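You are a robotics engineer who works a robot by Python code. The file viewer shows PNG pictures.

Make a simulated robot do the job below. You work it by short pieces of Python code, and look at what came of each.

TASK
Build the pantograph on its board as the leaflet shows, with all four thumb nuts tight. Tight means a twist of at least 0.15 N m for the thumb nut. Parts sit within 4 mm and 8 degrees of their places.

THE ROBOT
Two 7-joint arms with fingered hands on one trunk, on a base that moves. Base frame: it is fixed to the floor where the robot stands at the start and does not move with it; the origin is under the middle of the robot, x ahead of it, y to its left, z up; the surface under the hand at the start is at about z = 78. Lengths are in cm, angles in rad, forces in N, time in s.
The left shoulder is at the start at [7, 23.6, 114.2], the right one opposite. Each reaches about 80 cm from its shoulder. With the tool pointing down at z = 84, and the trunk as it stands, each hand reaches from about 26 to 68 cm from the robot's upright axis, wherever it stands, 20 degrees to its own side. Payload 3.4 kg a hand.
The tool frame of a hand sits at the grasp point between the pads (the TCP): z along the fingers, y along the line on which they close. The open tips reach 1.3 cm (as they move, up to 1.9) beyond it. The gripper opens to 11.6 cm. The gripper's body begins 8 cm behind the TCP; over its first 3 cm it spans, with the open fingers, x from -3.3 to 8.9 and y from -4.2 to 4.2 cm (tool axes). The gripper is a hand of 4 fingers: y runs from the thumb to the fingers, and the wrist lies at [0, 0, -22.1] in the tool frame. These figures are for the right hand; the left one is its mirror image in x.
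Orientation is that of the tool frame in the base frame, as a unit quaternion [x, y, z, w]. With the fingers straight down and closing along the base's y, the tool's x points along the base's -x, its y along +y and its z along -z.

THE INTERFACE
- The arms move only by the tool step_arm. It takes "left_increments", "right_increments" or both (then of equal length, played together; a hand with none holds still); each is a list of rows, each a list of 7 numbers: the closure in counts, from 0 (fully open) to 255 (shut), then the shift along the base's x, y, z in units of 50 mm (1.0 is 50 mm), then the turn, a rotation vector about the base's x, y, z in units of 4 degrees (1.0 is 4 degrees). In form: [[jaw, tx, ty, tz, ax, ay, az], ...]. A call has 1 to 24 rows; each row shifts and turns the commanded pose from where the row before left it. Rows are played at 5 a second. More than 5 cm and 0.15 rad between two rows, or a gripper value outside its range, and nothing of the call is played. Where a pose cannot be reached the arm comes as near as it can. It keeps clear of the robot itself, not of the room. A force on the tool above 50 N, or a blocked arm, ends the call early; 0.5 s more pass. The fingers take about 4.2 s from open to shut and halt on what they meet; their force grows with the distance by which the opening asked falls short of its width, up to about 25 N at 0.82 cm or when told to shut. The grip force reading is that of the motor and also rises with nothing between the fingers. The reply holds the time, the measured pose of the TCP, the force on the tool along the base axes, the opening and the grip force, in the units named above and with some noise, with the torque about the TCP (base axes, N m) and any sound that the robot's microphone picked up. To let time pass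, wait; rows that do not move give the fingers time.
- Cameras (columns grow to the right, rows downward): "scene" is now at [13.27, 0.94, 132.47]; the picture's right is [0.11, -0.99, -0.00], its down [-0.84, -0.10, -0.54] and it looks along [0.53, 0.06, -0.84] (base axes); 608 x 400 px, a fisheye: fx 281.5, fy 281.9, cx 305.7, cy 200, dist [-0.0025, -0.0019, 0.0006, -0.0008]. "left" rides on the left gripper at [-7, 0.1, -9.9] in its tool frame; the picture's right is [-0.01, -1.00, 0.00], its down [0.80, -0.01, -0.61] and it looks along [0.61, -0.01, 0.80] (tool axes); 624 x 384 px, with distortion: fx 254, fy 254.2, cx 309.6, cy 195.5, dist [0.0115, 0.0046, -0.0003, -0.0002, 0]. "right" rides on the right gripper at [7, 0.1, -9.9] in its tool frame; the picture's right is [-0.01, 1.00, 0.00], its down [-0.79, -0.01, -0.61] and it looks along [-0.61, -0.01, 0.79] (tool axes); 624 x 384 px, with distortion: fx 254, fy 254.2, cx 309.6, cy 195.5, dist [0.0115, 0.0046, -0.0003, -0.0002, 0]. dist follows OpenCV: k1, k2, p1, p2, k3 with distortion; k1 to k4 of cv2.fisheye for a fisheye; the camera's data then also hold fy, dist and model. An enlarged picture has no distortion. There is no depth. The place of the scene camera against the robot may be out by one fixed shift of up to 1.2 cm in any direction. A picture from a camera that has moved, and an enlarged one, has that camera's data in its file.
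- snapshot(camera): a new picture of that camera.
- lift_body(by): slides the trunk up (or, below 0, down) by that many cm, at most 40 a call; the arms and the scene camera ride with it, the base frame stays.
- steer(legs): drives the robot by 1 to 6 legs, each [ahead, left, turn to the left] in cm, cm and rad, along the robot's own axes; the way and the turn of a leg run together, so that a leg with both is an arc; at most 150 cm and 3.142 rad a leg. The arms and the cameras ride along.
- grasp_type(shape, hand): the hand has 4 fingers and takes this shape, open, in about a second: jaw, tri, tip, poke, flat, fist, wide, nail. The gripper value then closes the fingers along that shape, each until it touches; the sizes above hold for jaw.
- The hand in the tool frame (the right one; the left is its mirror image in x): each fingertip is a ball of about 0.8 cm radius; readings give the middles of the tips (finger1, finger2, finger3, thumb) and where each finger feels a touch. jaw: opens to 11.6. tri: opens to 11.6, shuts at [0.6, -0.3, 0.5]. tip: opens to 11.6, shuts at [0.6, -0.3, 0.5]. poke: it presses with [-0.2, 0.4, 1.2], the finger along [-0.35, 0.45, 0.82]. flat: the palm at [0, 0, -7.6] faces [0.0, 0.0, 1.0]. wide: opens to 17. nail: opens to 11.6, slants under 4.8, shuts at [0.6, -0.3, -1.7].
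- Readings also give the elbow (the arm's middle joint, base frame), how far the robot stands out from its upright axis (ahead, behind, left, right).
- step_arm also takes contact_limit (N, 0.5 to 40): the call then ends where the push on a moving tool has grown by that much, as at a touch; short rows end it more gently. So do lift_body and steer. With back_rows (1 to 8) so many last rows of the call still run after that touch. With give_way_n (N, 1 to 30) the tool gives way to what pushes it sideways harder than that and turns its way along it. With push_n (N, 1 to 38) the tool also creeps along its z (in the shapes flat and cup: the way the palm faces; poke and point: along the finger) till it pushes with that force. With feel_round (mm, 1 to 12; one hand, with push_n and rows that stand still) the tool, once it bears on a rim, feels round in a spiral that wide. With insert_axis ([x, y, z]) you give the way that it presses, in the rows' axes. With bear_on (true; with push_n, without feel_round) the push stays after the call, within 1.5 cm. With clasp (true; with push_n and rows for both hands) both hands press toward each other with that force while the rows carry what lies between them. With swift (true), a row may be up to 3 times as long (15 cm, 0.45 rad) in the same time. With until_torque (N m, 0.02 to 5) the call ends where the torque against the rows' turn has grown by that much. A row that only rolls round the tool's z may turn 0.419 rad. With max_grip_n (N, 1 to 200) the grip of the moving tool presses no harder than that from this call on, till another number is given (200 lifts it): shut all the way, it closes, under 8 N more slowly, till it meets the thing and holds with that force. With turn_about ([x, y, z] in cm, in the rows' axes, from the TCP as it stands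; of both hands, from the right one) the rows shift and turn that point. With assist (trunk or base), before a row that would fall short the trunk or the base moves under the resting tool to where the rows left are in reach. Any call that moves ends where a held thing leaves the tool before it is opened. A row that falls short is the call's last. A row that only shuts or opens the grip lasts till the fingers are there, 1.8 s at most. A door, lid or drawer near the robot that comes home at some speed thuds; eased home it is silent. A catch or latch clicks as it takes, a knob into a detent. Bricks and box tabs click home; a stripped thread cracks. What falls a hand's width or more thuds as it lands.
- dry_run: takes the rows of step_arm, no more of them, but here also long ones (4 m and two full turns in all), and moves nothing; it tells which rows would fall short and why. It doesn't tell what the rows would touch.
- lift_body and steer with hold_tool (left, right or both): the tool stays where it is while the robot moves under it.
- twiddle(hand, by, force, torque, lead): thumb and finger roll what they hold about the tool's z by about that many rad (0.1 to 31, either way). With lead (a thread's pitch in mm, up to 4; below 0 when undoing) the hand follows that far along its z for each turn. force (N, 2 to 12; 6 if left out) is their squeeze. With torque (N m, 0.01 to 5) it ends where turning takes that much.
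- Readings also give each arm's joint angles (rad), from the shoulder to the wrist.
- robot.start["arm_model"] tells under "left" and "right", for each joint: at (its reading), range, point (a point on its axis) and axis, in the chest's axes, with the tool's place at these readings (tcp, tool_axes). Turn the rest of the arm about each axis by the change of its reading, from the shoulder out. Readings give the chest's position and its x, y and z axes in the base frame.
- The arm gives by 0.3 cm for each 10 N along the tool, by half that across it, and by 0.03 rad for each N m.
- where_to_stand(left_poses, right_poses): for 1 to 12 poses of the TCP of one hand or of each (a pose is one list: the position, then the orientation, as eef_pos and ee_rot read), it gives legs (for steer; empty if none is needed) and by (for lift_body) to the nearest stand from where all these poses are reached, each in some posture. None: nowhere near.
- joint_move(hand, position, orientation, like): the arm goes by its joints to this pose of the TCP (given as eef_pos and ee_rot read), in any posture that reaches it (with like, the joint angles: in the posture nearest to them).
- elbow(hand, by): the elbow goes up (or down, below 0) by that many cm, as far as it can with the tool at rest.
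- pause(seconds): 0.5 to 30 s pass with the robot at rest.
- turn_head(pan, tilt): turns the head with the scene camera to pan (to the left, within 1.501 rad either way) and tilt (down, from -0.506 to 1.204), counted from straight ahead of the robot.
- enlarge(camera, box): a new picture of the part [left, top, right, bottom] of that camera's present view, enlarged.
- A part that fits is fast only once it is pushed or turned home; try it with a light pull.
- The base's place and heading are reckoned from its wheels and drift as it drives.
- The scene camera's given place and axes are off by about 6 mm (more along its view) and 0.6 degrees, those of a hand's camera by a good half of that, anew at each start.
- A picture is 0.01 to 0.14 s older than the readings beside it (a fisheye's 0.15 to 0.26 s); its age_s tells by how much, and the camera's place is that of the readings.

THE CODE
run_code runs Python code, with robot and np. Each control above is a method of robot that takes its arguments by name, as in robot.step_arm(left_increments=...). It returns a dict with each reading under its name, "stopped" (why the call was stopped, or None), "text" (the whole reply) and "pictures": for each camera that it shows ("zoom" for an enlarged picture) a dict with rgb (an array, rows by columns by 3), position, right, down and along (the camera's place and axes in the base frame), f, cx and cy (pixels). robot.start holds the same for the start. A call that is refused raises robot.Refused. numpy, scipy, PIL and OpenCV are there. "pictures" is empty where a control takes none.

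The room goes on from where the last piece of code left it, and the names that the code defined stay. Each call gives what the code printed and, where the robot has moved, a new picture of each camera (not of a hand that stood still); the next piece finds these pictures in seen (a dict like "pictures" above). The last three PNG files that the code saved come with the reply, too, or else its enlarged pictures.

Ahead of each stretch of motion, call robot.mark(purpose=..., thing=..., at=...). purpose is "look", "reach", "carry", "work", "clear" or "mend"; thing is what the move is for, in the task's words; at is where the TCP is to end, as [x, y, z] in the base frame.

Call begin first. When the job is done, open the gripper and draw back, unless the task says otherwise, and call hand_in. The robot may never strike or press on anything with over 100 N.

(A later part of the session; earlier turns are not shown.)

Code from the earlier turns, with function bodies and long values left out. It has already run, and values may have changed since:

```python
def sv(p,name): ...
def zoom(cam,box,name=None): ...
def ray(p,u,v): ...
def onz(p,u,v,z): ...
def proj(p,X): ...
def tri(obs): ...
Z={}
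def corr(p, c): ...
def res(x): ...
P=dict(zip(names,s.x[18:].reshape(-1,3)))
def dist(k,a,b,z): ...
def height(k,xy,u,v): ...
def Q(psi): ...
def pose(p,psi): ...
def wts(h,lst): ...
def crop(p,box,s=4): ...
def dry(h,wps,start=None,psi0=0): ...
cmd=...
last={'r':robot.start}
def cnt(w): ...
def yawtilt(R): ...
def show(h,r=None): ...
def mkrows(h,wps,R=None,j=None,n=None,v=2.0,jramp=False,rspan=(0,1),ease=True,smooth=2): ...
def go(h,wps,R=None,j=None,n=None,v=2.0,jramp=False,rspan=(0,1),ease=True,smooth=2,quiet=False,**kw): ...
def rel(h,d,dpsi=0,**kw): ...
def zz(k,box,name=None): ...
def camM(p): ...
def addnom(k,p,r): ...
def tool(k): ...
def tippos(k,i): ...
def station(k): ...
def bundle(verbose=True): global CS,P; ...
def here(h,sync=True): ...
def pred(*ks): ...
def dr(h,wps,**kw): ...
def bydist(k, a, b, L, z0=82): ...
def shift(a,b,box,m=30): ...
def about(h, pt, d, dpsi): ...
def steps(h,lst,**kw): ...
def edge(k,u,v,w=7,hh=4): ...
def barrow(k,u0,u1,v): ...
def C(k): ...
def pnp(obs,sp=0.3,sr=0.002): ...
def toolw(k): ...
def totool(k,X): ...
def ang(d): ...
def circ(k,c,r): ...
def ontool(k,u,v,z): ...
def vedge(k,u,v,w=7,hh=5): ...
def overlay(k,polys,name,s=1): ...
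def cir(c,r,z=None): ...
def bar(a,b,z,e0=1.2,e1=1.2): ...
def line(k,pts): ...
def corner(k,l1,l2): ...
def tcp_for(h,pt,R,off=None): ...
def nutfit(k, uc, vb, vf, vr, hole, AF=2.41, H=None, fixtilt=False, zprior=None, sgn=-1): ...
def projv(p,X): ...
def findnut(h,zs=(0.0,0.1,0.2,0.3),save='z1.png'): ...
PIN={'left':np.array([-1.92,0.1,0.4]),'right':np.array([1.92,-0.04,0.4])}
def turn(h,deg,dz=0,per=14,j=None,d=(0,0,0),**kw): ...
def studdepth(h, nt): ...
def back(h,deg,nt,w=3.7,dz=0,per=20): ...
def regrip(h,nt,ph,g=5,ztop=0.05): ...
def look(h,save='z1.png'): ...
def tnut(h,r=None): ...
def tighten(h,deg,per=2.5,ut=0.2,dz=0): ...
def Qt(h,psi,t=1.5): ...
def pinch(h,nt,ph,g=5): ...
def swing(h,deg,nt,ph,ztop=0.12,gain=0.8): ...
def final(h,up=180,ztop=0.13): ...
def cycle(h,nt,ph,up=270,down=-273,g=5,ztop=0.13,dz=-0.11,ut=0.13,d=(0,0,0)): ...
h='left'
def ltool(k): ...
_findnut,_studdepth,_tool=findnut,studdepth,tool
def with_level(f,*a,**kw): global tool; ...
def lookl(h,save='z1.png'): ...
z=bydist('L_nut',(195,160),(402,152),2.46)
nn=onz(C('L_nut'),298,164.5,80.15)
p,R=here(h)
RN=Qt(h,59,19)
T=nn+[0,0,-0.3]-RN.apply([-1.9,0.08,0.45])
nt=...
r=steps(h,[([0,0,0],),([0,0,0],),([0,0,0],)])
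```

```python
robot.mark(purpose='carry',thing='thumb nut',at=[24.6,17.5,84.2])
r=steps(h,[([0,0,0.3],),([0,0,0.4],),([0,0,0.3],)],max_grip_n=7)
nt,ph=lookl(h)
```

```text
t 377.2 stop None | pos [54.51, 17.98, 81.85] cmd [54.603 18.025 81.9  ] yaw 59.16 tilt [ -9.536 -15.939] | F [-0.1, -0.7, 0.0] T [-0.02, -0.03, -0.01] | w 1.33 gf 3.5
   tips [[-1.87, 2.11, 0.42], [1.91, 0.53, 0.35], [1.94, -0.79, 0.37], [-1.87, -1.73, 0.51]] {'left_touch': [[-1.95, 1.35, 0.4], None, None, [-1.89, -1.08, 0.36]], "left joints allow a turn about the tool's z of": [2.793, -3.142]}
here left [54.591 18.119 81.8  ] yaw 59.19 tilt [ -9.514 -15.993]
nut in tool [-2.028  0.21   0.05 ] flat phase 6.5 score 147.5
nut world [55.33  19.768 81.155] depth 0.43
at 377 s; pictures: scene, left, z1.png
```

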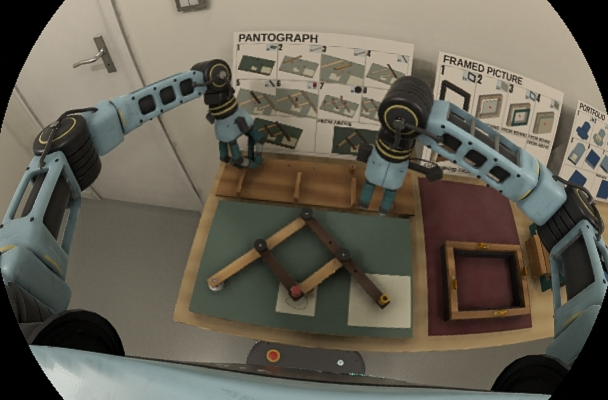

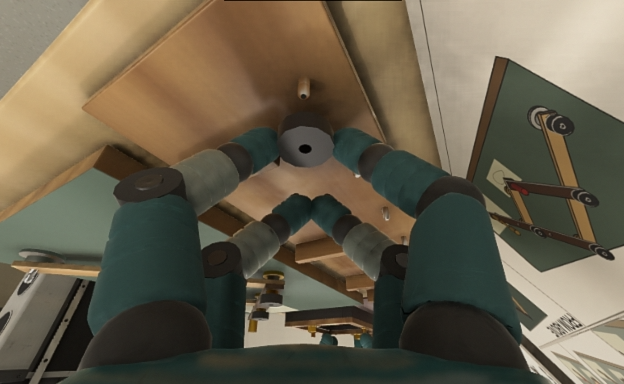

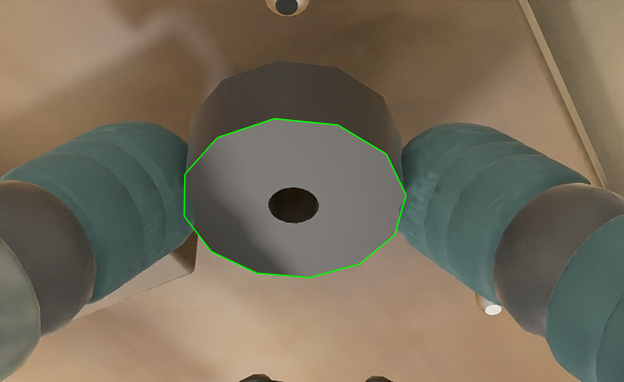

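```python
r=robot.lift_body(by=12); last['r']=r; show('left'); show('right'); print(r['chest position'])
n1,p1=lookl(h)
assert np.linalg.norm(n1-nt)<0.15
RN=Qt(h,70,18.7); T=P['Pt']+[0,0,2.2+1.1]-RN.apply([-2.0,0.2,0.4]); print(T)
t=dr(h,[[33,17.5,91.5],T],R=RN,n=18); print(t); assert 'every row' in t
go(h,[[33,17.5,91.5],T],R=RN,n=18)
nt,ph=lookl(h)
zz('LG1',[210,30,410,180],'z2.png'); zz('ST',[195,250,285,340],'z3.png'); pred('LG1','ST')
```

```text
t 379.2 stop None | pos [54.66, 17.93, 93.63] cmd [54.591 18.119 81.8  ] yaw 59.14 tilt [ -9.517 -16.181] | F [0.9, -0.9, -0.7] T [-0.01, 0.0, 0.01] | w 1.33 gf 3.3
   tips [[-1.87, 2.11, 0.42], [1.91, 0.53, 0.35], [1.94, -0.79, 0.37], [-1.87, -1.73, 0.51]] {'left_touch': [[-2.01, 1.42, 0.41], None, None, [-1.92, -1.15, 0.41]]}
t 379.2 stop None | pos [44.14, -9.92, 98.39] cmd [ 44.  -10.   86.5] yaw 75.05 tilt [0. 0.] | F [0.2, -0.2, 0.0] T [0.03, -0.01, -0.01] | w 3.45 gf 0.1
   tips [[1.89, 2.48, 0.49], [-1.94, 2.52, 0.41], [-1.99, -2.5, 0.37], [1.9, -2.48, 0.37]] {'left_touch': [[-2.01, 1.42, 0.41], None, None, [-1.92, -1.15, 0.41]]}
[0.5, 0.1, 126.09]
here left [54.474 18.002 93.745] yaw 59.13 tilt [ -9.642 -16.014]
nut in tool [-1.946  0.215  0.117] flat phase 6.9 score 146.7
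nut world [55.168 19.582 93.03 ] depth 0.45
[24.967 17.168 86.875]
every row is in reach
left fingertips at the last pose, as now bent (base frame): [[23.7, 19.4, 86.0], [23.9, 15.5, 87.2], [25.1, 15.0, 87.2], [27.2, 18.1, 85.9]]
t 383.2 stop None | pos [24.85, 17.22, 87.02] cmd [24.967 17.168 86.875] yaw 69.70 tilt [ -6.422 -17.279] | F [-0.6, 0.7, -0.1] T [0.0, 0.03, 0.01] | w 1.21 gf 3.1
   tips [[-1.87, 2.11, 0.42], [1.91, 0.53, 0.35], [1.94, -0.79, 0.37], [-1.87, -1.73, 0.51]] {'left_touch': [[-2.06, 1.45, 0.36], None, None, [-1.94, -1.08, 0.55]], "left joints allow a turn about the tool's z of": [3.84, -2.269]}
here left [24.86  17.339 86.94 ] yaw 69.69 tilt [ -6.453 -17.396]
nut in tool [-2.037  0.208  0.056] flat phase 7.7 score 130.1
nut world [25.291 19.103 86.291] depth 0.43
LG1 {'Pt': [311.0, 171.0]}
ST {'BL': [121.0, 453.0], 'Pt': [265.0, 274.0], 'q2': [594.0, 261.0], 'q3': [569.0, 424.0], 'sA1': [504.0, 96.0], 'sA1r': [504.0, 95.0], 'cD': [471.0, 97.0]}
at 383 s; pictures: scene, right, left, z1.png, z2.png, z3.png
```

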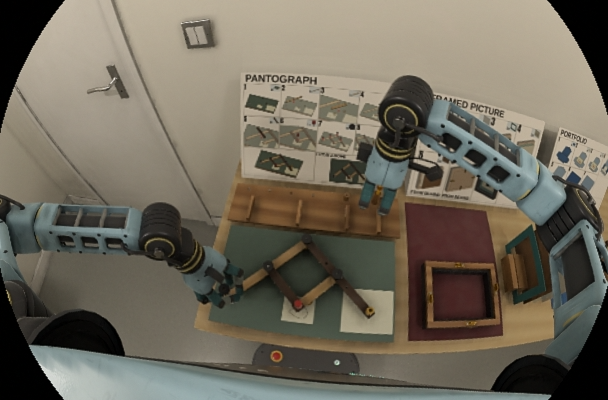

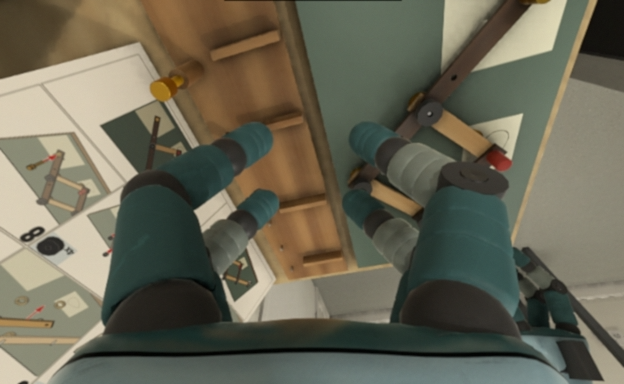

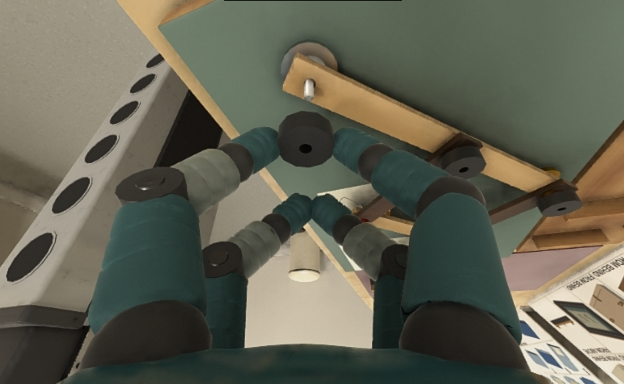

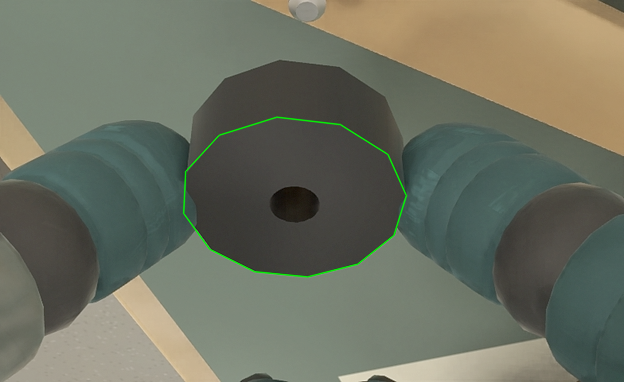

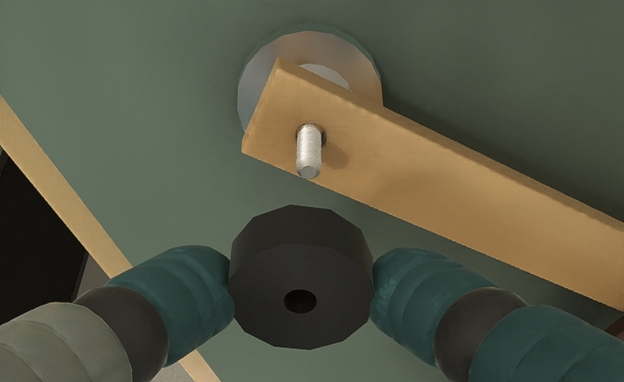

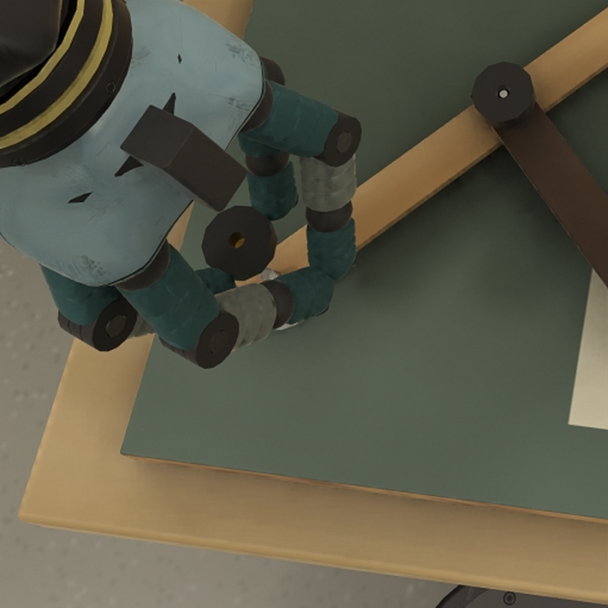

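```python
zz('LG2',[110,0,214,64],'z1.png'); pred('LG2')
pnp([('ST','BL',121,453),('ST','q3',569,424)],sp=0.05)
pnp([('LG1','Pt',308,172)],sp=0.1)
print(tri([(C('LG1'),300,301),(C('ST'),236.5,239.5)]))
k='L_nut'; p,R=ltool(k); top=p+R.apply(nt)+toolw('LG1')[0]-tool('LG1')[0]; print(top,P['Pt'])
```

```text
LG2 {'BL': [288.0, 159.0]}
pnp ST world shift [-0.001 -0.001  0.003] rot deg [ 0.005  0.003 -0.011] res [-0.2 -0.1  0.2  0.1]
pnp LG world shift [ 0.052  0.002 -0.015] rot deg [ 0.003 -0.014  0.009] res [ 0.1 -0. ]
(array([25.54 , 19.152, 86.398]), [np.float64(0.15181453123265543), np.float64(0.1518145312326571)])
[25.346 19.105 86.275] [25.383 18.896 82.555]
at 383 s; pictures: z1.png
```

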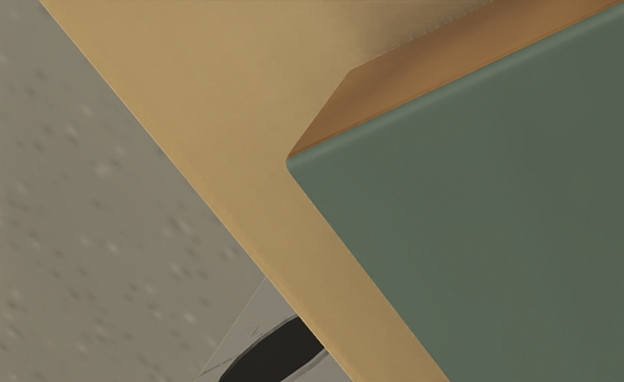

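```python
zz('SU',[195,250,285,340],'z3.png'); zz('LH1',[210,30,410,180],'z2.png')
print(Z['ST']['age_s'],Z['SU']['age_s'],shift('ST','SU',(215,218,258,262)),shift('LG1','LH1',(280,110,340,185)))
print(onz(C('ST'),236.5,239.5,86.28))
zz('SV',[212,275,245,308],'z1.png'); pred('SV')
```

```text
0.233 0.233 (0, 0, 0.99) (0, 0, 1.0)
[25.705 19.13  86.28 ]
SV {'BL': [99.0, 592.0], 'Pt': [313.0, 326.0]}
at 383 s; pictures: z3.png, z2.png, z1.png
```

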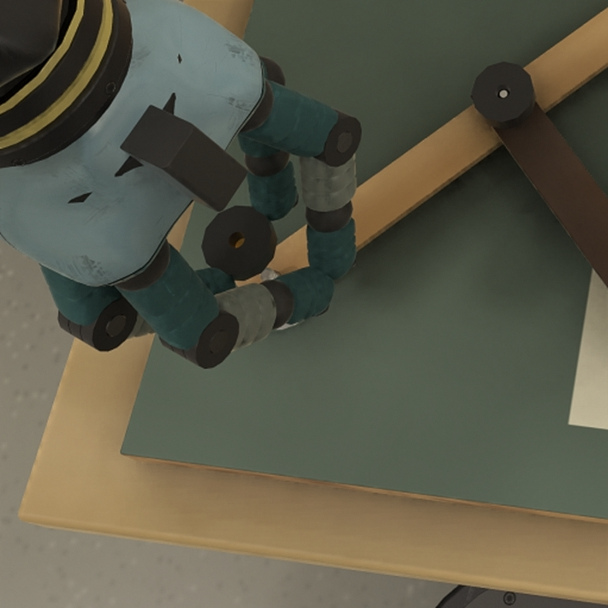

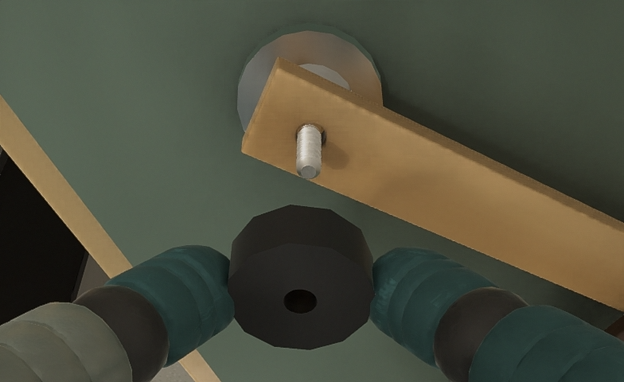

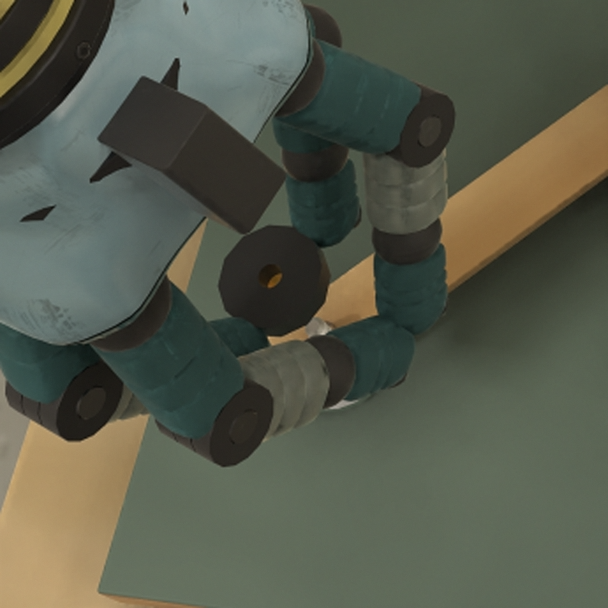

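```python
p,R=here(h)
steps(h,[([0.01,-0.08,-0.3],),([0.01,-0.09,-0.5],),([0,0,-0.5],),([0,0,-0.4],),([0,0,-0.15],),([0,0,0],)])
nt,ph=lookl(h)
zz('LI1',[210,30,410,180],'z2.png'); zz('SW',[212,275,245,308],'z3.png'); pred('LI1','SW')
```

```text
here left [24.86  17.339 86.94 ] yaw 69.69 tilt [ -6.453 -17.396]
t 384.5 stop None | pos [24.91, 17.09, 85.1] cmd [24.88  17.169 85.09 ] yaw 69.79 tilt [ -6.599 -17.416] | F [0.2, -1.0, 0.0] T [0.02, 0.04, 0.0] | w 1.21 gf 2.6
   tips [[-1.87, 2.11, 0.42], [1.91, 0.53, 0.35], [1.94, -0.79, 0.37], [-1.87, -1.73, 0.51]] {'left_touch': [[-1.97, 1.42, 0.36], None, None, [-1.92, -1.1, 0.52]], "left joints allow a turn about the tool's z of": [3.84, -2.269]}
here left [25.018 17.159 85.221] yaw 69.57 tilt [ -6.564 -17.36 ]
nut in tool [-2.028  0.205  0.067] flat phase 7.6 score 134.9
nut world [25.452 18.914 84.56 ] depth 0.43
LI1 {'Pt': [298.0, 223.0]}
SW {'BL': [98.0, 592.0], 'Pt': [313.0, 327.0]}
at 384 s; pictures: scene, left, z1.png, z2.png, z3.png
```

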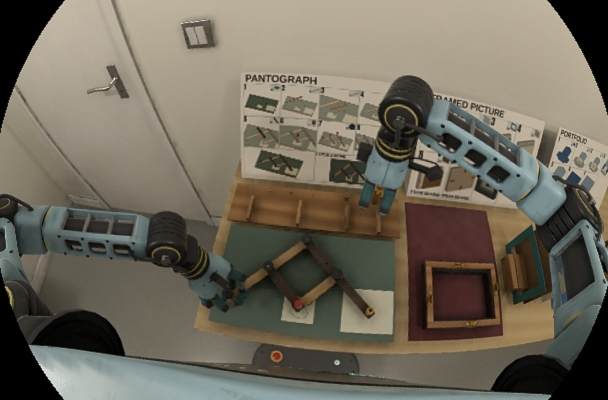

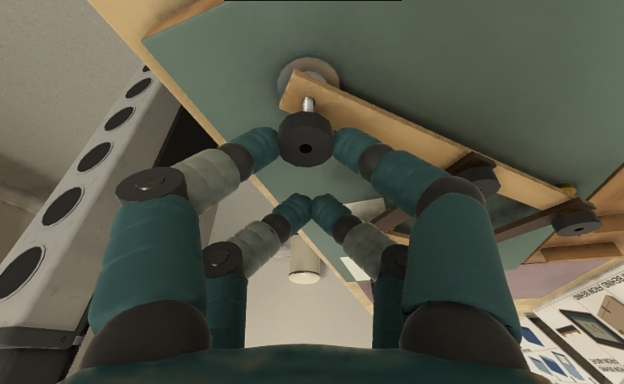

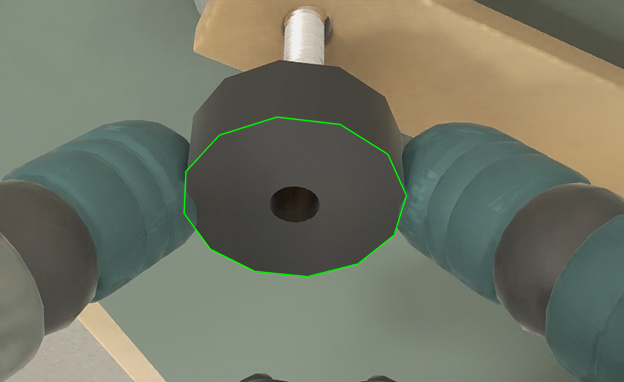

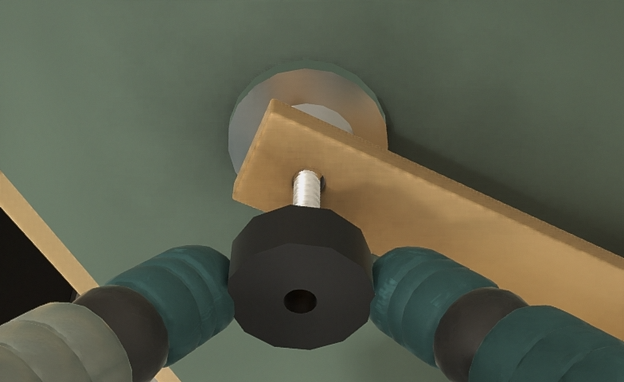

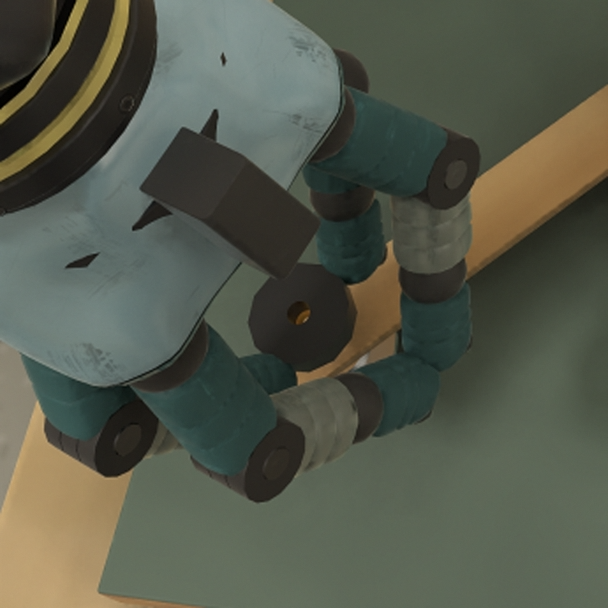

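```python
P['cA']=onz(C('LG1'),242,152,81.35); P['BLl']=onz(C('LG2'),286,163,79.85)
zz('LI2',[100,5,204,69],'z1.png'); pred('LI1','LI2')
pnp([('LI1','cA',233,199)],sp=0.1)
p,R=ltool('L_nut'); top=p+R.apply(nt)+toolw('LI1')[0]-tool('LI1')[0]; print(top,P['Pt']-top)
print(P['Pt']-onz(C('SW'),299,312,top[2]),tri([(C('LI1'),300,301),(C('SW'),299,312)]))
```

```text
LI1 {'Pt': [298.0, 223.0], 'cA': [228.0, 198.0]}
LI2 {'BL': [239.0, 219.0], 'BLl': [244.0, 219.0]}
pnp LI world shift [-0.076  0.055 -0.006] rot deg [ 0.015  0.018 -0.018] res [-0.2 -0. ]
[25.37  18.972 84.553] [ 0.013 -0.077 -1.998]
[ 0.086  0.176 -1.998] (array([25.321, 18.784, 84.365]), [np.float64(0.01511167847302535), np.float64(0.015111678473023395)])
at 384 s; pictures: z1.png
```

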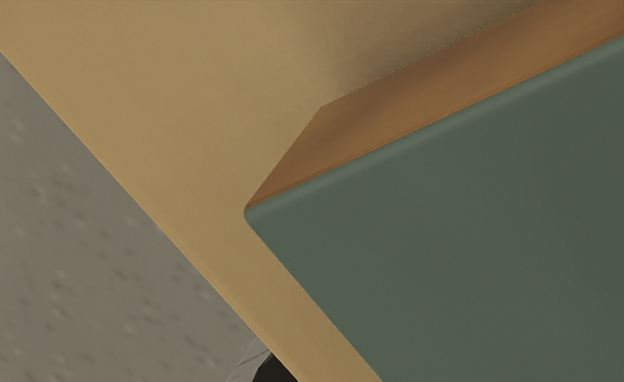

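```python
pnp([('LI1','cA',233,199),('LI2','BLl',244,214)],sp=0.2)
p,R=ltool('L_nut'); top=p+R.apply(nt)+toolw('LI1')[0]-tool('LI1')[0]; e1=P['Pt']-top; print(top,e1)
t2,_=tri([(C('LI1'),300,301),(C('SW'),299,312)]); e2=P['Pt']-t2; print(t2,e2)
e=(e1+e2)/2; assert np.linalg.norm(e[:2])<0.15
steps(h,[([e[0]*0.7,e[1]*0.7,-0.12],)]+[([0,0,-0.12],)]*7+[([0,0,-0.08],)]*7+[([0,0,0],)],contact_limit=1.3)
nt,ph=lookl(h)
zz('LJ1',[210,30,410,180],'z2.png'); zz('SX',[212,275,245,308],'z3.png')
```

```text
pnp LI world shift [-0.156 -0.058 -0.172] rot deg [0.007 0.022 0.03 ] res [-0.1 -0.5 -0.   0.2]
[25.298 18.855 84.388] [ 0.085  0.041 -1.833]
[25.314 18.796 84.343] [ 0.069  0.1   -1.788]
t 387.6 stop stopped in row 13 (left hand): the force on the tool changed by as much as was asked; the commanded pose now lies on the row's line, as far along as the tool got | pos [25.03, 17.06, 83.87] cmd [25.072 17.208 83.701] yaw 69.79 tilt [ -6.599 -17.416] | F [0.2, -0.9, -1.5] T [-0.03, 0.01, -0.06] | w 1.21 gf 3.0
   tips [[-1.93, 1.95, 0.39], [1.91, 0.53, 0.35], [1.94, -0.79, 0.37], [-1.87, -1.73, 0.51]] {'left_touch': [[-1.98, 1.28, 0.4], None, None, [-1.87, -1.13, 0.5]], "left joints allow a turn about the tool's z of": [3.84, -2.269], 'stopped in row 13 (left hand)': "the force on the tool changed by as much as was asked; the commanded pose now lies on the row's line, as far along as the tool got"}
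here left [25.012 17.137 83.872] yaw 69.60 tilt [ -6.557 -17.369]
nut in tool [-2.113  0.179  0.102] flat phase 12.4 score 137.2
nut world [25.5   18.962 83.176] depth 0.44
at 388 s; pictures: scene, left, z1.png, z2.png, z3.png
```

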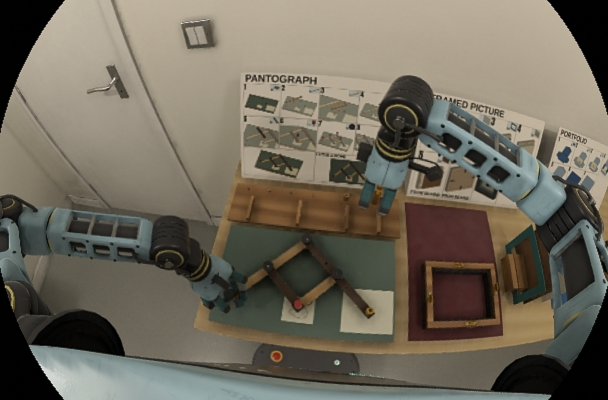

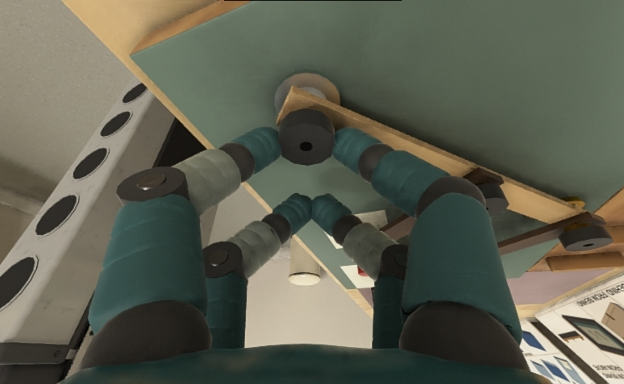

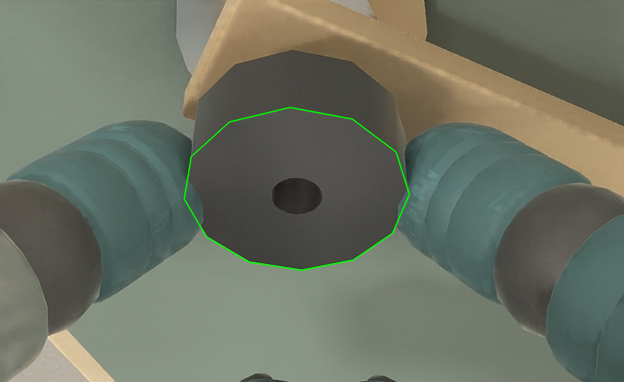

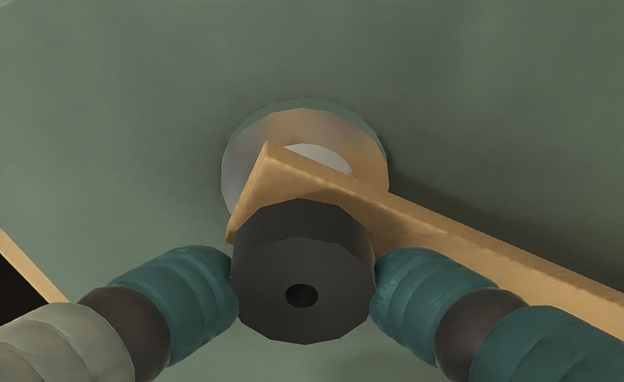

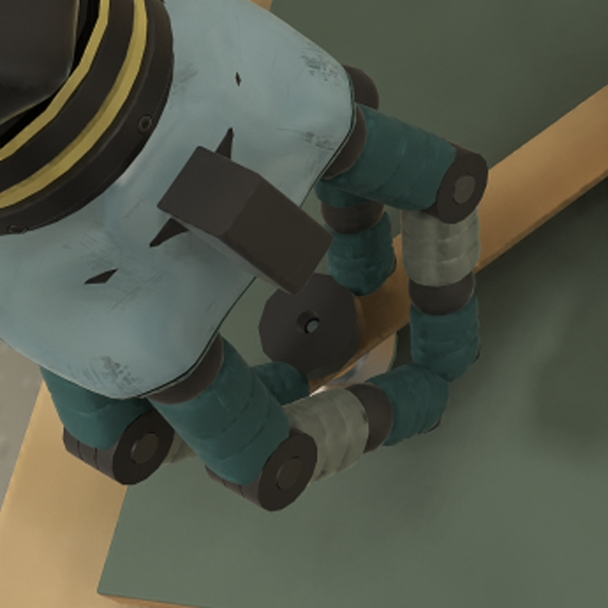

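```python
p,R=here(h); piv=p+R.apply([-1.9,0.12,0.4])
def arc_rows(Rs,p,R,piv,j):
    rows=[]
    for R2 in Rs:
        p2=piv-R2.apply([-1.9,0.12,0.4]); rows.append([float(j),*map(float,(p2-p)/5),*map(float,np.degrees((R2*R.inv()).as_rotvec())/4)]); p,R=p2,R2
    return rows
Rs=[Qt(h,a,t) for a,t in[(90,10),(110,1.5),(130,1.5),(150,1.5)]]+[Qt(h,a) for a in range(130,-131,-20)]
print(robot.dry_run(left_increments=arc_rows(Rs,p,R,piv,255))['text'])
print(last['r']['left_joint angles'])
```

```text
here left [25.012 17.137 83.872] yaw 69.60 tilt [ -6.557 -17.369]
every row is in reach
left fingertips at the last pose, as now bent (base frame): [[27.0, 17.4, 82.9], [28.3, 21.3, 83.0], [27.3, 22.1, 83.0], [24.2, 19.7, 82.8]]
[1.148, 1.215, -1.972, 2.288, -2.005, 0.866, 0.773]
at 388 s; pictures: scene
```

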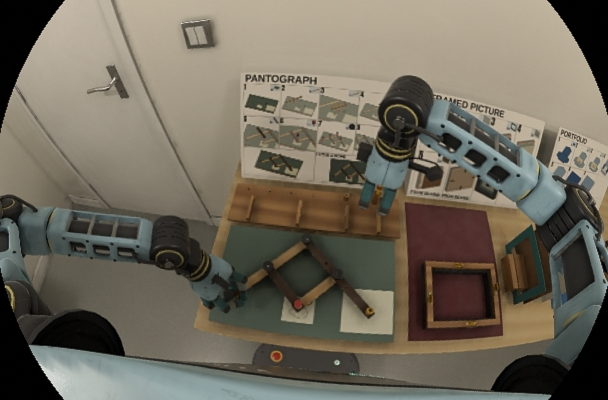

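```python
robot.mark(purpose='work',thing='thumb nut',at=[27.0,17.9,83.2])
steps(h,[([0,0,0],0,cnt(3.8))])
n0,p0=lookl(h,'z2.png')
p,R=here(h); pl,Rl=ltool('L_nut'); pv0=p+R.apply([-1.9,0.12,0.4]); pv1=pl+Rl.apply([n0[0],n0[1],n0[2]+0.27]); print(pv0,pv1)
N=14; s=np.linspace(0,1,N+1)[1:]; s=s*s*(3-2*s)*0.5+s*0.5
rows=[]
for a in s:
    R2=Qt(h,69.6+(90-p0)*a,18.6-17.1*min(1,a/0.7)); p2=pv0+(pv1-pv0)*a*0.7-R2.apply([-1.9,0.12,0.4])
    rows.append([cmd[h]['j'],*map(float,(p2-p)/5),*map(float,np.degrees((R2*R.inv()).as_rotvec())/4)]); p,R=p2,R2
r=robot.step_arm(left_increments=rows); last['r']=r; show(h)
nt,ph=lookl(h)
```

```text
t 388.7 stop None | pos [25.02, 17.01, 83.85] cmd [25.012 17.137 83.872] yaw 69.78 tilt [ -6.508 -17.356] | F [-0.3, -0.1, 1.2] T [0.0, 0.0, -0.02] | w 3.72 gf 0.1
   tips [[-1.89, 2.69, 0.56], [1.89, 2.73, 0.51], [1.95, -2.56, 0.52], [-1.87, -2.74, 0.48]] {'left_mean force': [0.27, -0.34, -0.6], 'right_mean force': [-0.2, -0.38, 0.25], "left joints allow a turn about the tool's z of": [3.84, -2.269]}
here left [25.007 17.092 83.854] yaw 69.62 tilt [ -6.543 -17.327]
nut in tool [-2.119  0.188  0.123] flat phase 12.6 score 143.9
nut world [25.487 18.927 83.139] depth 0.44
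here left [25.007 17.092 83.854] yaw 69.62 tilt [ -6.543 -17.327]
[25.474 18.698 82.862] [25.487 18.927 82.869]
t 392.1 stop None | pos [27.18, 17.78, 83.37] cmd [25.007 17.092 83.854] yaw 147.37 tilt [ 0.925 -0.509] | F [0.0, 1.0, -0.2] T [0.0, 0.01, 0.0] | w 3.73 gf 0.0
   tips [[-1.89, 2.69, 0.56], [1.89, 2.73, 0.51], [1.9, -2.66, 0.52], [-1.92, -2.68, 0.49]] {"left joints allow a turn about the tool's z of": [5.76, -0.698]}
here left [27.164 18.027 83.424] yaw 147.22 tilt [ 0.959 -0.507]
nut in tool [-1.945  0.122  0.118] flat phase -0.1 score 128.3
nut world [25.469 18.974 83.27 ] depth 0.54
at 392 s; pictures: scene, left, z2.png, z1.png
```

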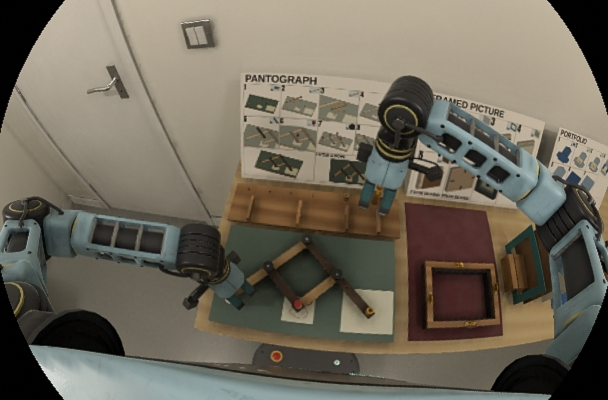

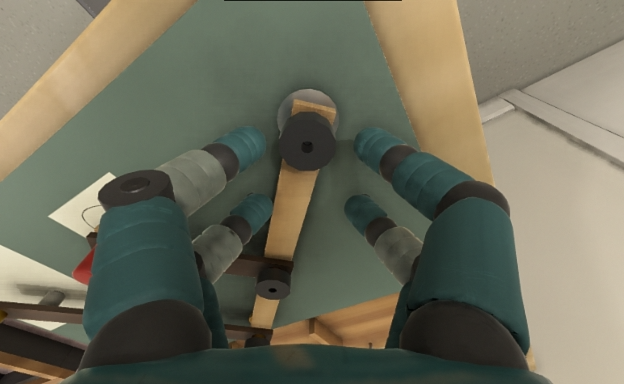

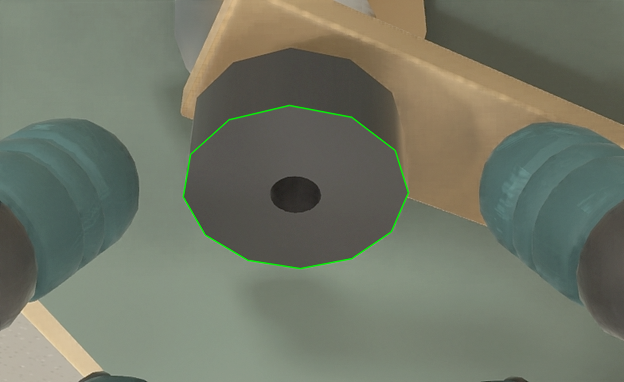

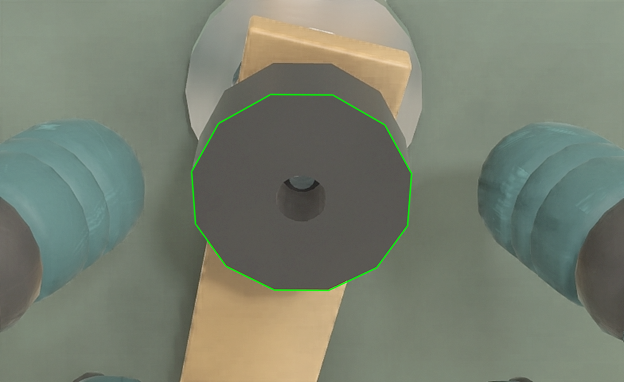

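```python
zz('SY',[190,220,400,345])
pinch(h,nt,ph,5)
nt,ph=look(h,'z2.png'); PIN[h][:2]=nt[:2]
r=turn(h,-275,dz=-0.12,per=13,until_torque=0.15,swift=True)
print('twist',tnut(h))
nt,ph=look(h)
zz('SZ',[190,220,400,345],'z3.png'); pred('SZ')
```

```text
t 394.0 stop None | pos [27.2, 17.76, 83.35] cmd [27.164 18.027 83.424] yaw 147.12 tilt [ 1.144 -0.577] | F [0.5, -0.1, 0.7] T [-0.02, -0.05, -0.03] | w 1.31 gf 2.4
   tips [[-1.89, 1.98, 0.53], [1.88, 0.54, 0.52], [1.93, -0.77, 0.46], [-1.93, -1.83, 0.53]] {'left_mean force': [0.36, 0.11, 0.13], 'left_touch': [[-1.99, 1.34, 0.57], None, None, [-2.0, -1.12, 0.45]], 'right_mean force': [0.16, -0.06, -0.1], "left joints allow a turn about the tool's z of": [5.76, -0.698]}
t 394.5 stop None | pos [27.2, 17.77, 83.35] cmd [27.164 18.027 83.424] yaw 147.12 tilt [ 1.144 -0.577] | F [0.1, 0.1, 0.6] T [-0.03, 0.01, 0.0] | w 1.32 gf 2.8
   tips [[-1.89, 1.98, 0.53], [1.88, 0.54, 0.52], [1.93, -0.77, 0.46], [-1.93, -1.83, 0.53]] {'left_mean force': [0.39, 0.09, 0.03], 'left_touch': [[-1.97, 1.39, 0.43], None, None, [-1.98, -1.25, 0.49]], 'right_mean force': [-0.05, -0.01, -0.1], "left joints allow a turn about the tool's z of": [5.76, -0.698]}
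t 395.5 stop None | pos [27.2, 17.76, 83.36] cmd [27.164 18.027 83.424] yaw 147.12 tilt [ 1.112 -0.686] | F [0.7, -0.8, 0.2] T [0.0, -0.02, 0.01] | w 1.26 gf 4.4
   tips [[-1.89, 1.98, 0.53], [1.92, 0.39, 0.5], [1.93, -0.77, 0.46], [-1.93, -1.83, 0.53]] {'left_mean force': [0.67, -0.14, -0.14], 'left_touch': [[-1.99, 1.28, 0.47], None, None, [-1.95, -1.24, 0.5]], 'right_mean force': [-0.05, 0.16, 0.26], "left joints allow a turn about the tool's z of": [5.76, -0.698]}
here left [27.184 18.006 83.409] yaw 147.15 tilt [ 0.986 -0.533]
nut in tool [-1.977  0.145  0.159] flat phase -0.4 score 128.3
nut world [25.448 18.955 83.211] depth 0.56
t 400.9 stop None | pos [26.57, 20.36, 83.25] cmd [27.184 18.006 83.409] yaw -127.54 tilt [0.569 0.919] | F [1.6, 1.4, -0.1] T [0.01, -0.01, -0.01] | w 1.3 gf 4.5
   tips [[-1.89, 1.92, 0.57], [1.92, 0.39, 0.5], [1.93, -0.77, 0.46], [-1.86, -1.55, 0.38]] {'left_touch': [[-1.87, 1.34, 0.51], None, None, [-1.84, -1.09, 0.38]], "left joints allow a turn about the tool's z of": [0.873, -5.585]}
twist -0.021188878136118937
here left [26.516 20.445 83.198] yaw -127.70 tilt [0.728 0.844]
nut in tool [-1.931  0.154  0.075] flat phase 12.4 score 135.1
nut world [25.458 18.824 83.085] depth 0.48
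SZ {'A0': [155.0, 94.0], 'A1t': [260.0, 97.0], 'A2t': [369.0, 108.0], 'B0': [440.0, 89.0], 'B1t': [552.0, 92.0], 'BL': [69.0, 400.0], 'C0': [165.0, 61.0], 'C1': [233.0, 68.0], 'C2': [268.0, 71.0], 'C3': [302.0, 75.0], 'Cs': [373.0, 72.0], 'D0': [439.0, 124.0], 'D1': [550.0, 136.0], 'N1': [207.0, 41.0], 'N2': [248.0, 40.0], 'N3': [286.0, 48.0], 'N4': [550.0, 68.0], 'Pt': [135.0, 318.0], 'TL': [148.0, 131.0], 'pen': [531.0, 29.0], 'r1': [342.0, 177.0], 'red': [444.0, 44.0], 'r2': [418.0, 266.0], 'r3': [344.0, 328.0], 'Cc': [156.0, 52.0], 'p1': [195.0, 37.0], 'Q1': [437.0, 295.0], 'q1': [365.0, 322.0], 'q2': [285.0, 312.0], 'q3': [274.0, 387.0], 'q4': [358.0, 398.0], 'Q2': [432.0, 422.0], 'sA2': [342.0, 166.0], 'sB1': [420.0, 258.0], 'hB0': [321.0, 346.0], 'sA1': [244.0, 237.0], 'sA1r': [244.0, 236.0], 'hD1': [320.0, 344.0], 'cC': [326.0, 167.0], 'hC1': [393.0, 230.0], 'sB1L': [421.0, 258.0], 'cD': [229.0, 238.0], 'redtop': [321.0, 340.0], 'k3': [448.0, 295.0], 'k1': [394.0, 229.0], 'cA': [132.0, 339.0], 'BLl': [69.0, 400.0]}
at 401 s; pictures: scene, left, z2.png, z1.png, z3.png
```

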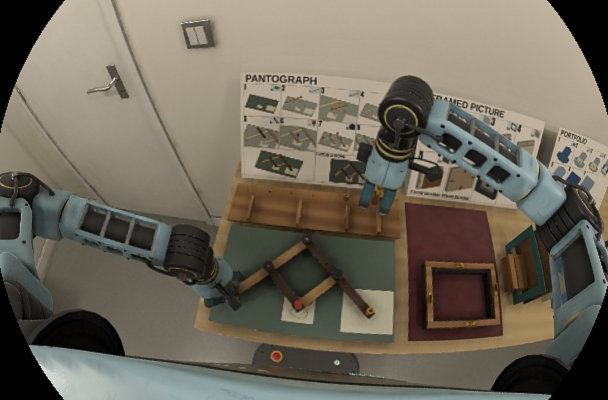

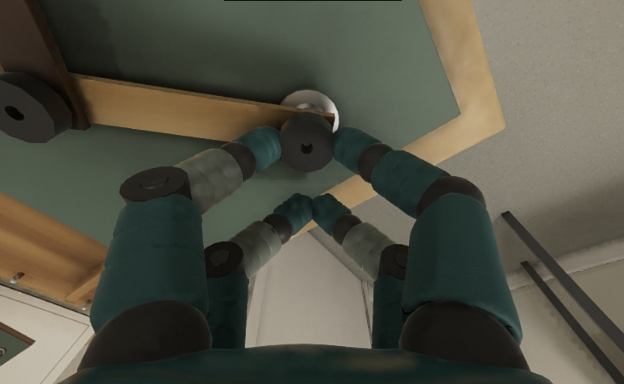

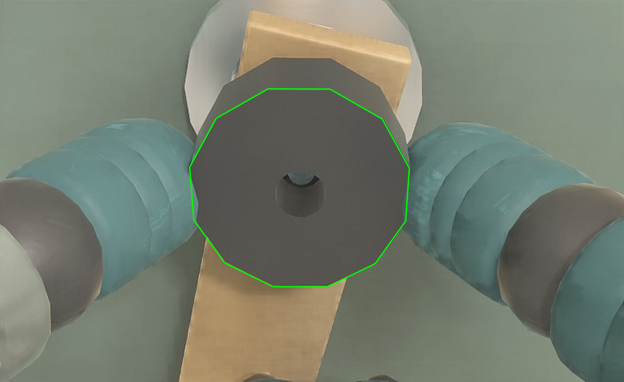

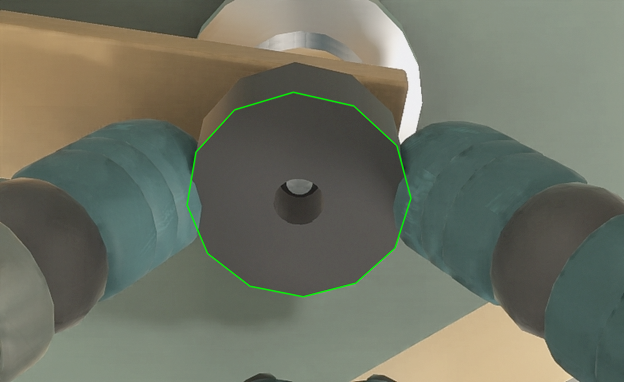

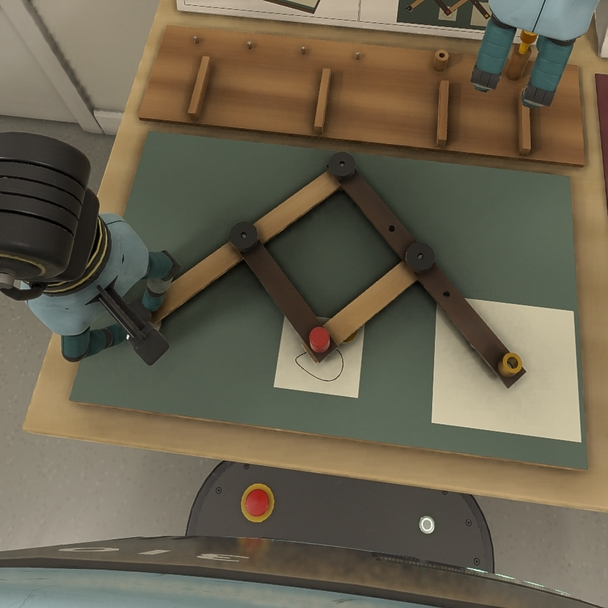

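```python
def upfor(h,ph,target=150):
    y=yawtilt(cmd[h]['R'])[0]; return 30*round((target-y+ph)/30)
for i in range(2):
    nt,ph,r=cycle(h,nt,ph,up=upfor(h,ph),g=8,ztop=0.14,dz=-0.07,down=-278,ut=0.15)
    if r['stopped'] or tnut(h)>0.1 or np.linalg.norm(r['left_wrist_force'])>6: break
```

```text
open [-1.876  0.186  0.024] 12.1 back [-1.74   0.243  0.233] 0.3 pinched [-1.785  0.208  0.09 ] -0.3
t 413.3 stop None | pos [26.12, 20.3, 83.36] cmd [27.14  18.41  83.317] yaw -117.84 tilt [0.529 1.122] | F [-0.9, -0.4, 0.1] T [0.0, 0.02, -0.02] | w 1.3 gf 3.4
   tips [[-1.93, 1.9, 0.38], [1.9, 0.67, 0.34], [1.92, -0.58, 0.45], [-1.77, -1.68, 0.48]] {'left_touch': [[-1.76, 1.33, 0.37], None, None, [-2.03, -1.14, 0.52]], "left joints allow a turn about the tool's z of": [1.047, -5.411]}
twist -0.008
here left [26.164 20.45  83.436] yaw -117.80 tilt [0.514 1.059]
nut in tool [-1.789  0.157  0.129] flat phase -10.3 score 136.9
nut world [25.471 18.797 83.27 ] depth 0.44
open [-1.796  0.168  0.252] -10.7 back [-1.773  0.038  0.185] -0.4 pinched [-1.724  0.048  0.098] 0.4
t 425.5 stop None | pos [26.28, 20.3, 83.13] cmd [27.151 18.417 83.203] yaw -115.16 tilt [0.309 1.011] | F [-0.9, 0.7, 0.9] T [0.01, 0.02, -0.01] | w 1.54 gf 4.7
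   tips [[-1.87, 1.64, 0.39], [1.89, 0.62, 0.4], [1.9, -0.66, 0.38], [-1.88, -1.95, 0.32]] {'left_touch': [[-1.78, 1.03, 0.41], None, None, [-1.9, -1.32, 0.48]], "left joints allow a turn about the tool's z of": [1.047, -5.411]}
twist 0.009
here left [26.183 20.397 83.231] yaw -115.13 tilt [0.357 0.916]
nut in tool [-1.672 -0.014  0.117] flat phase -10.1 score 139.9
nut world [25.462 18.892 83.086] depth 0.36
at 425 s; pictures: scene, left, z2.png, z1.png
```

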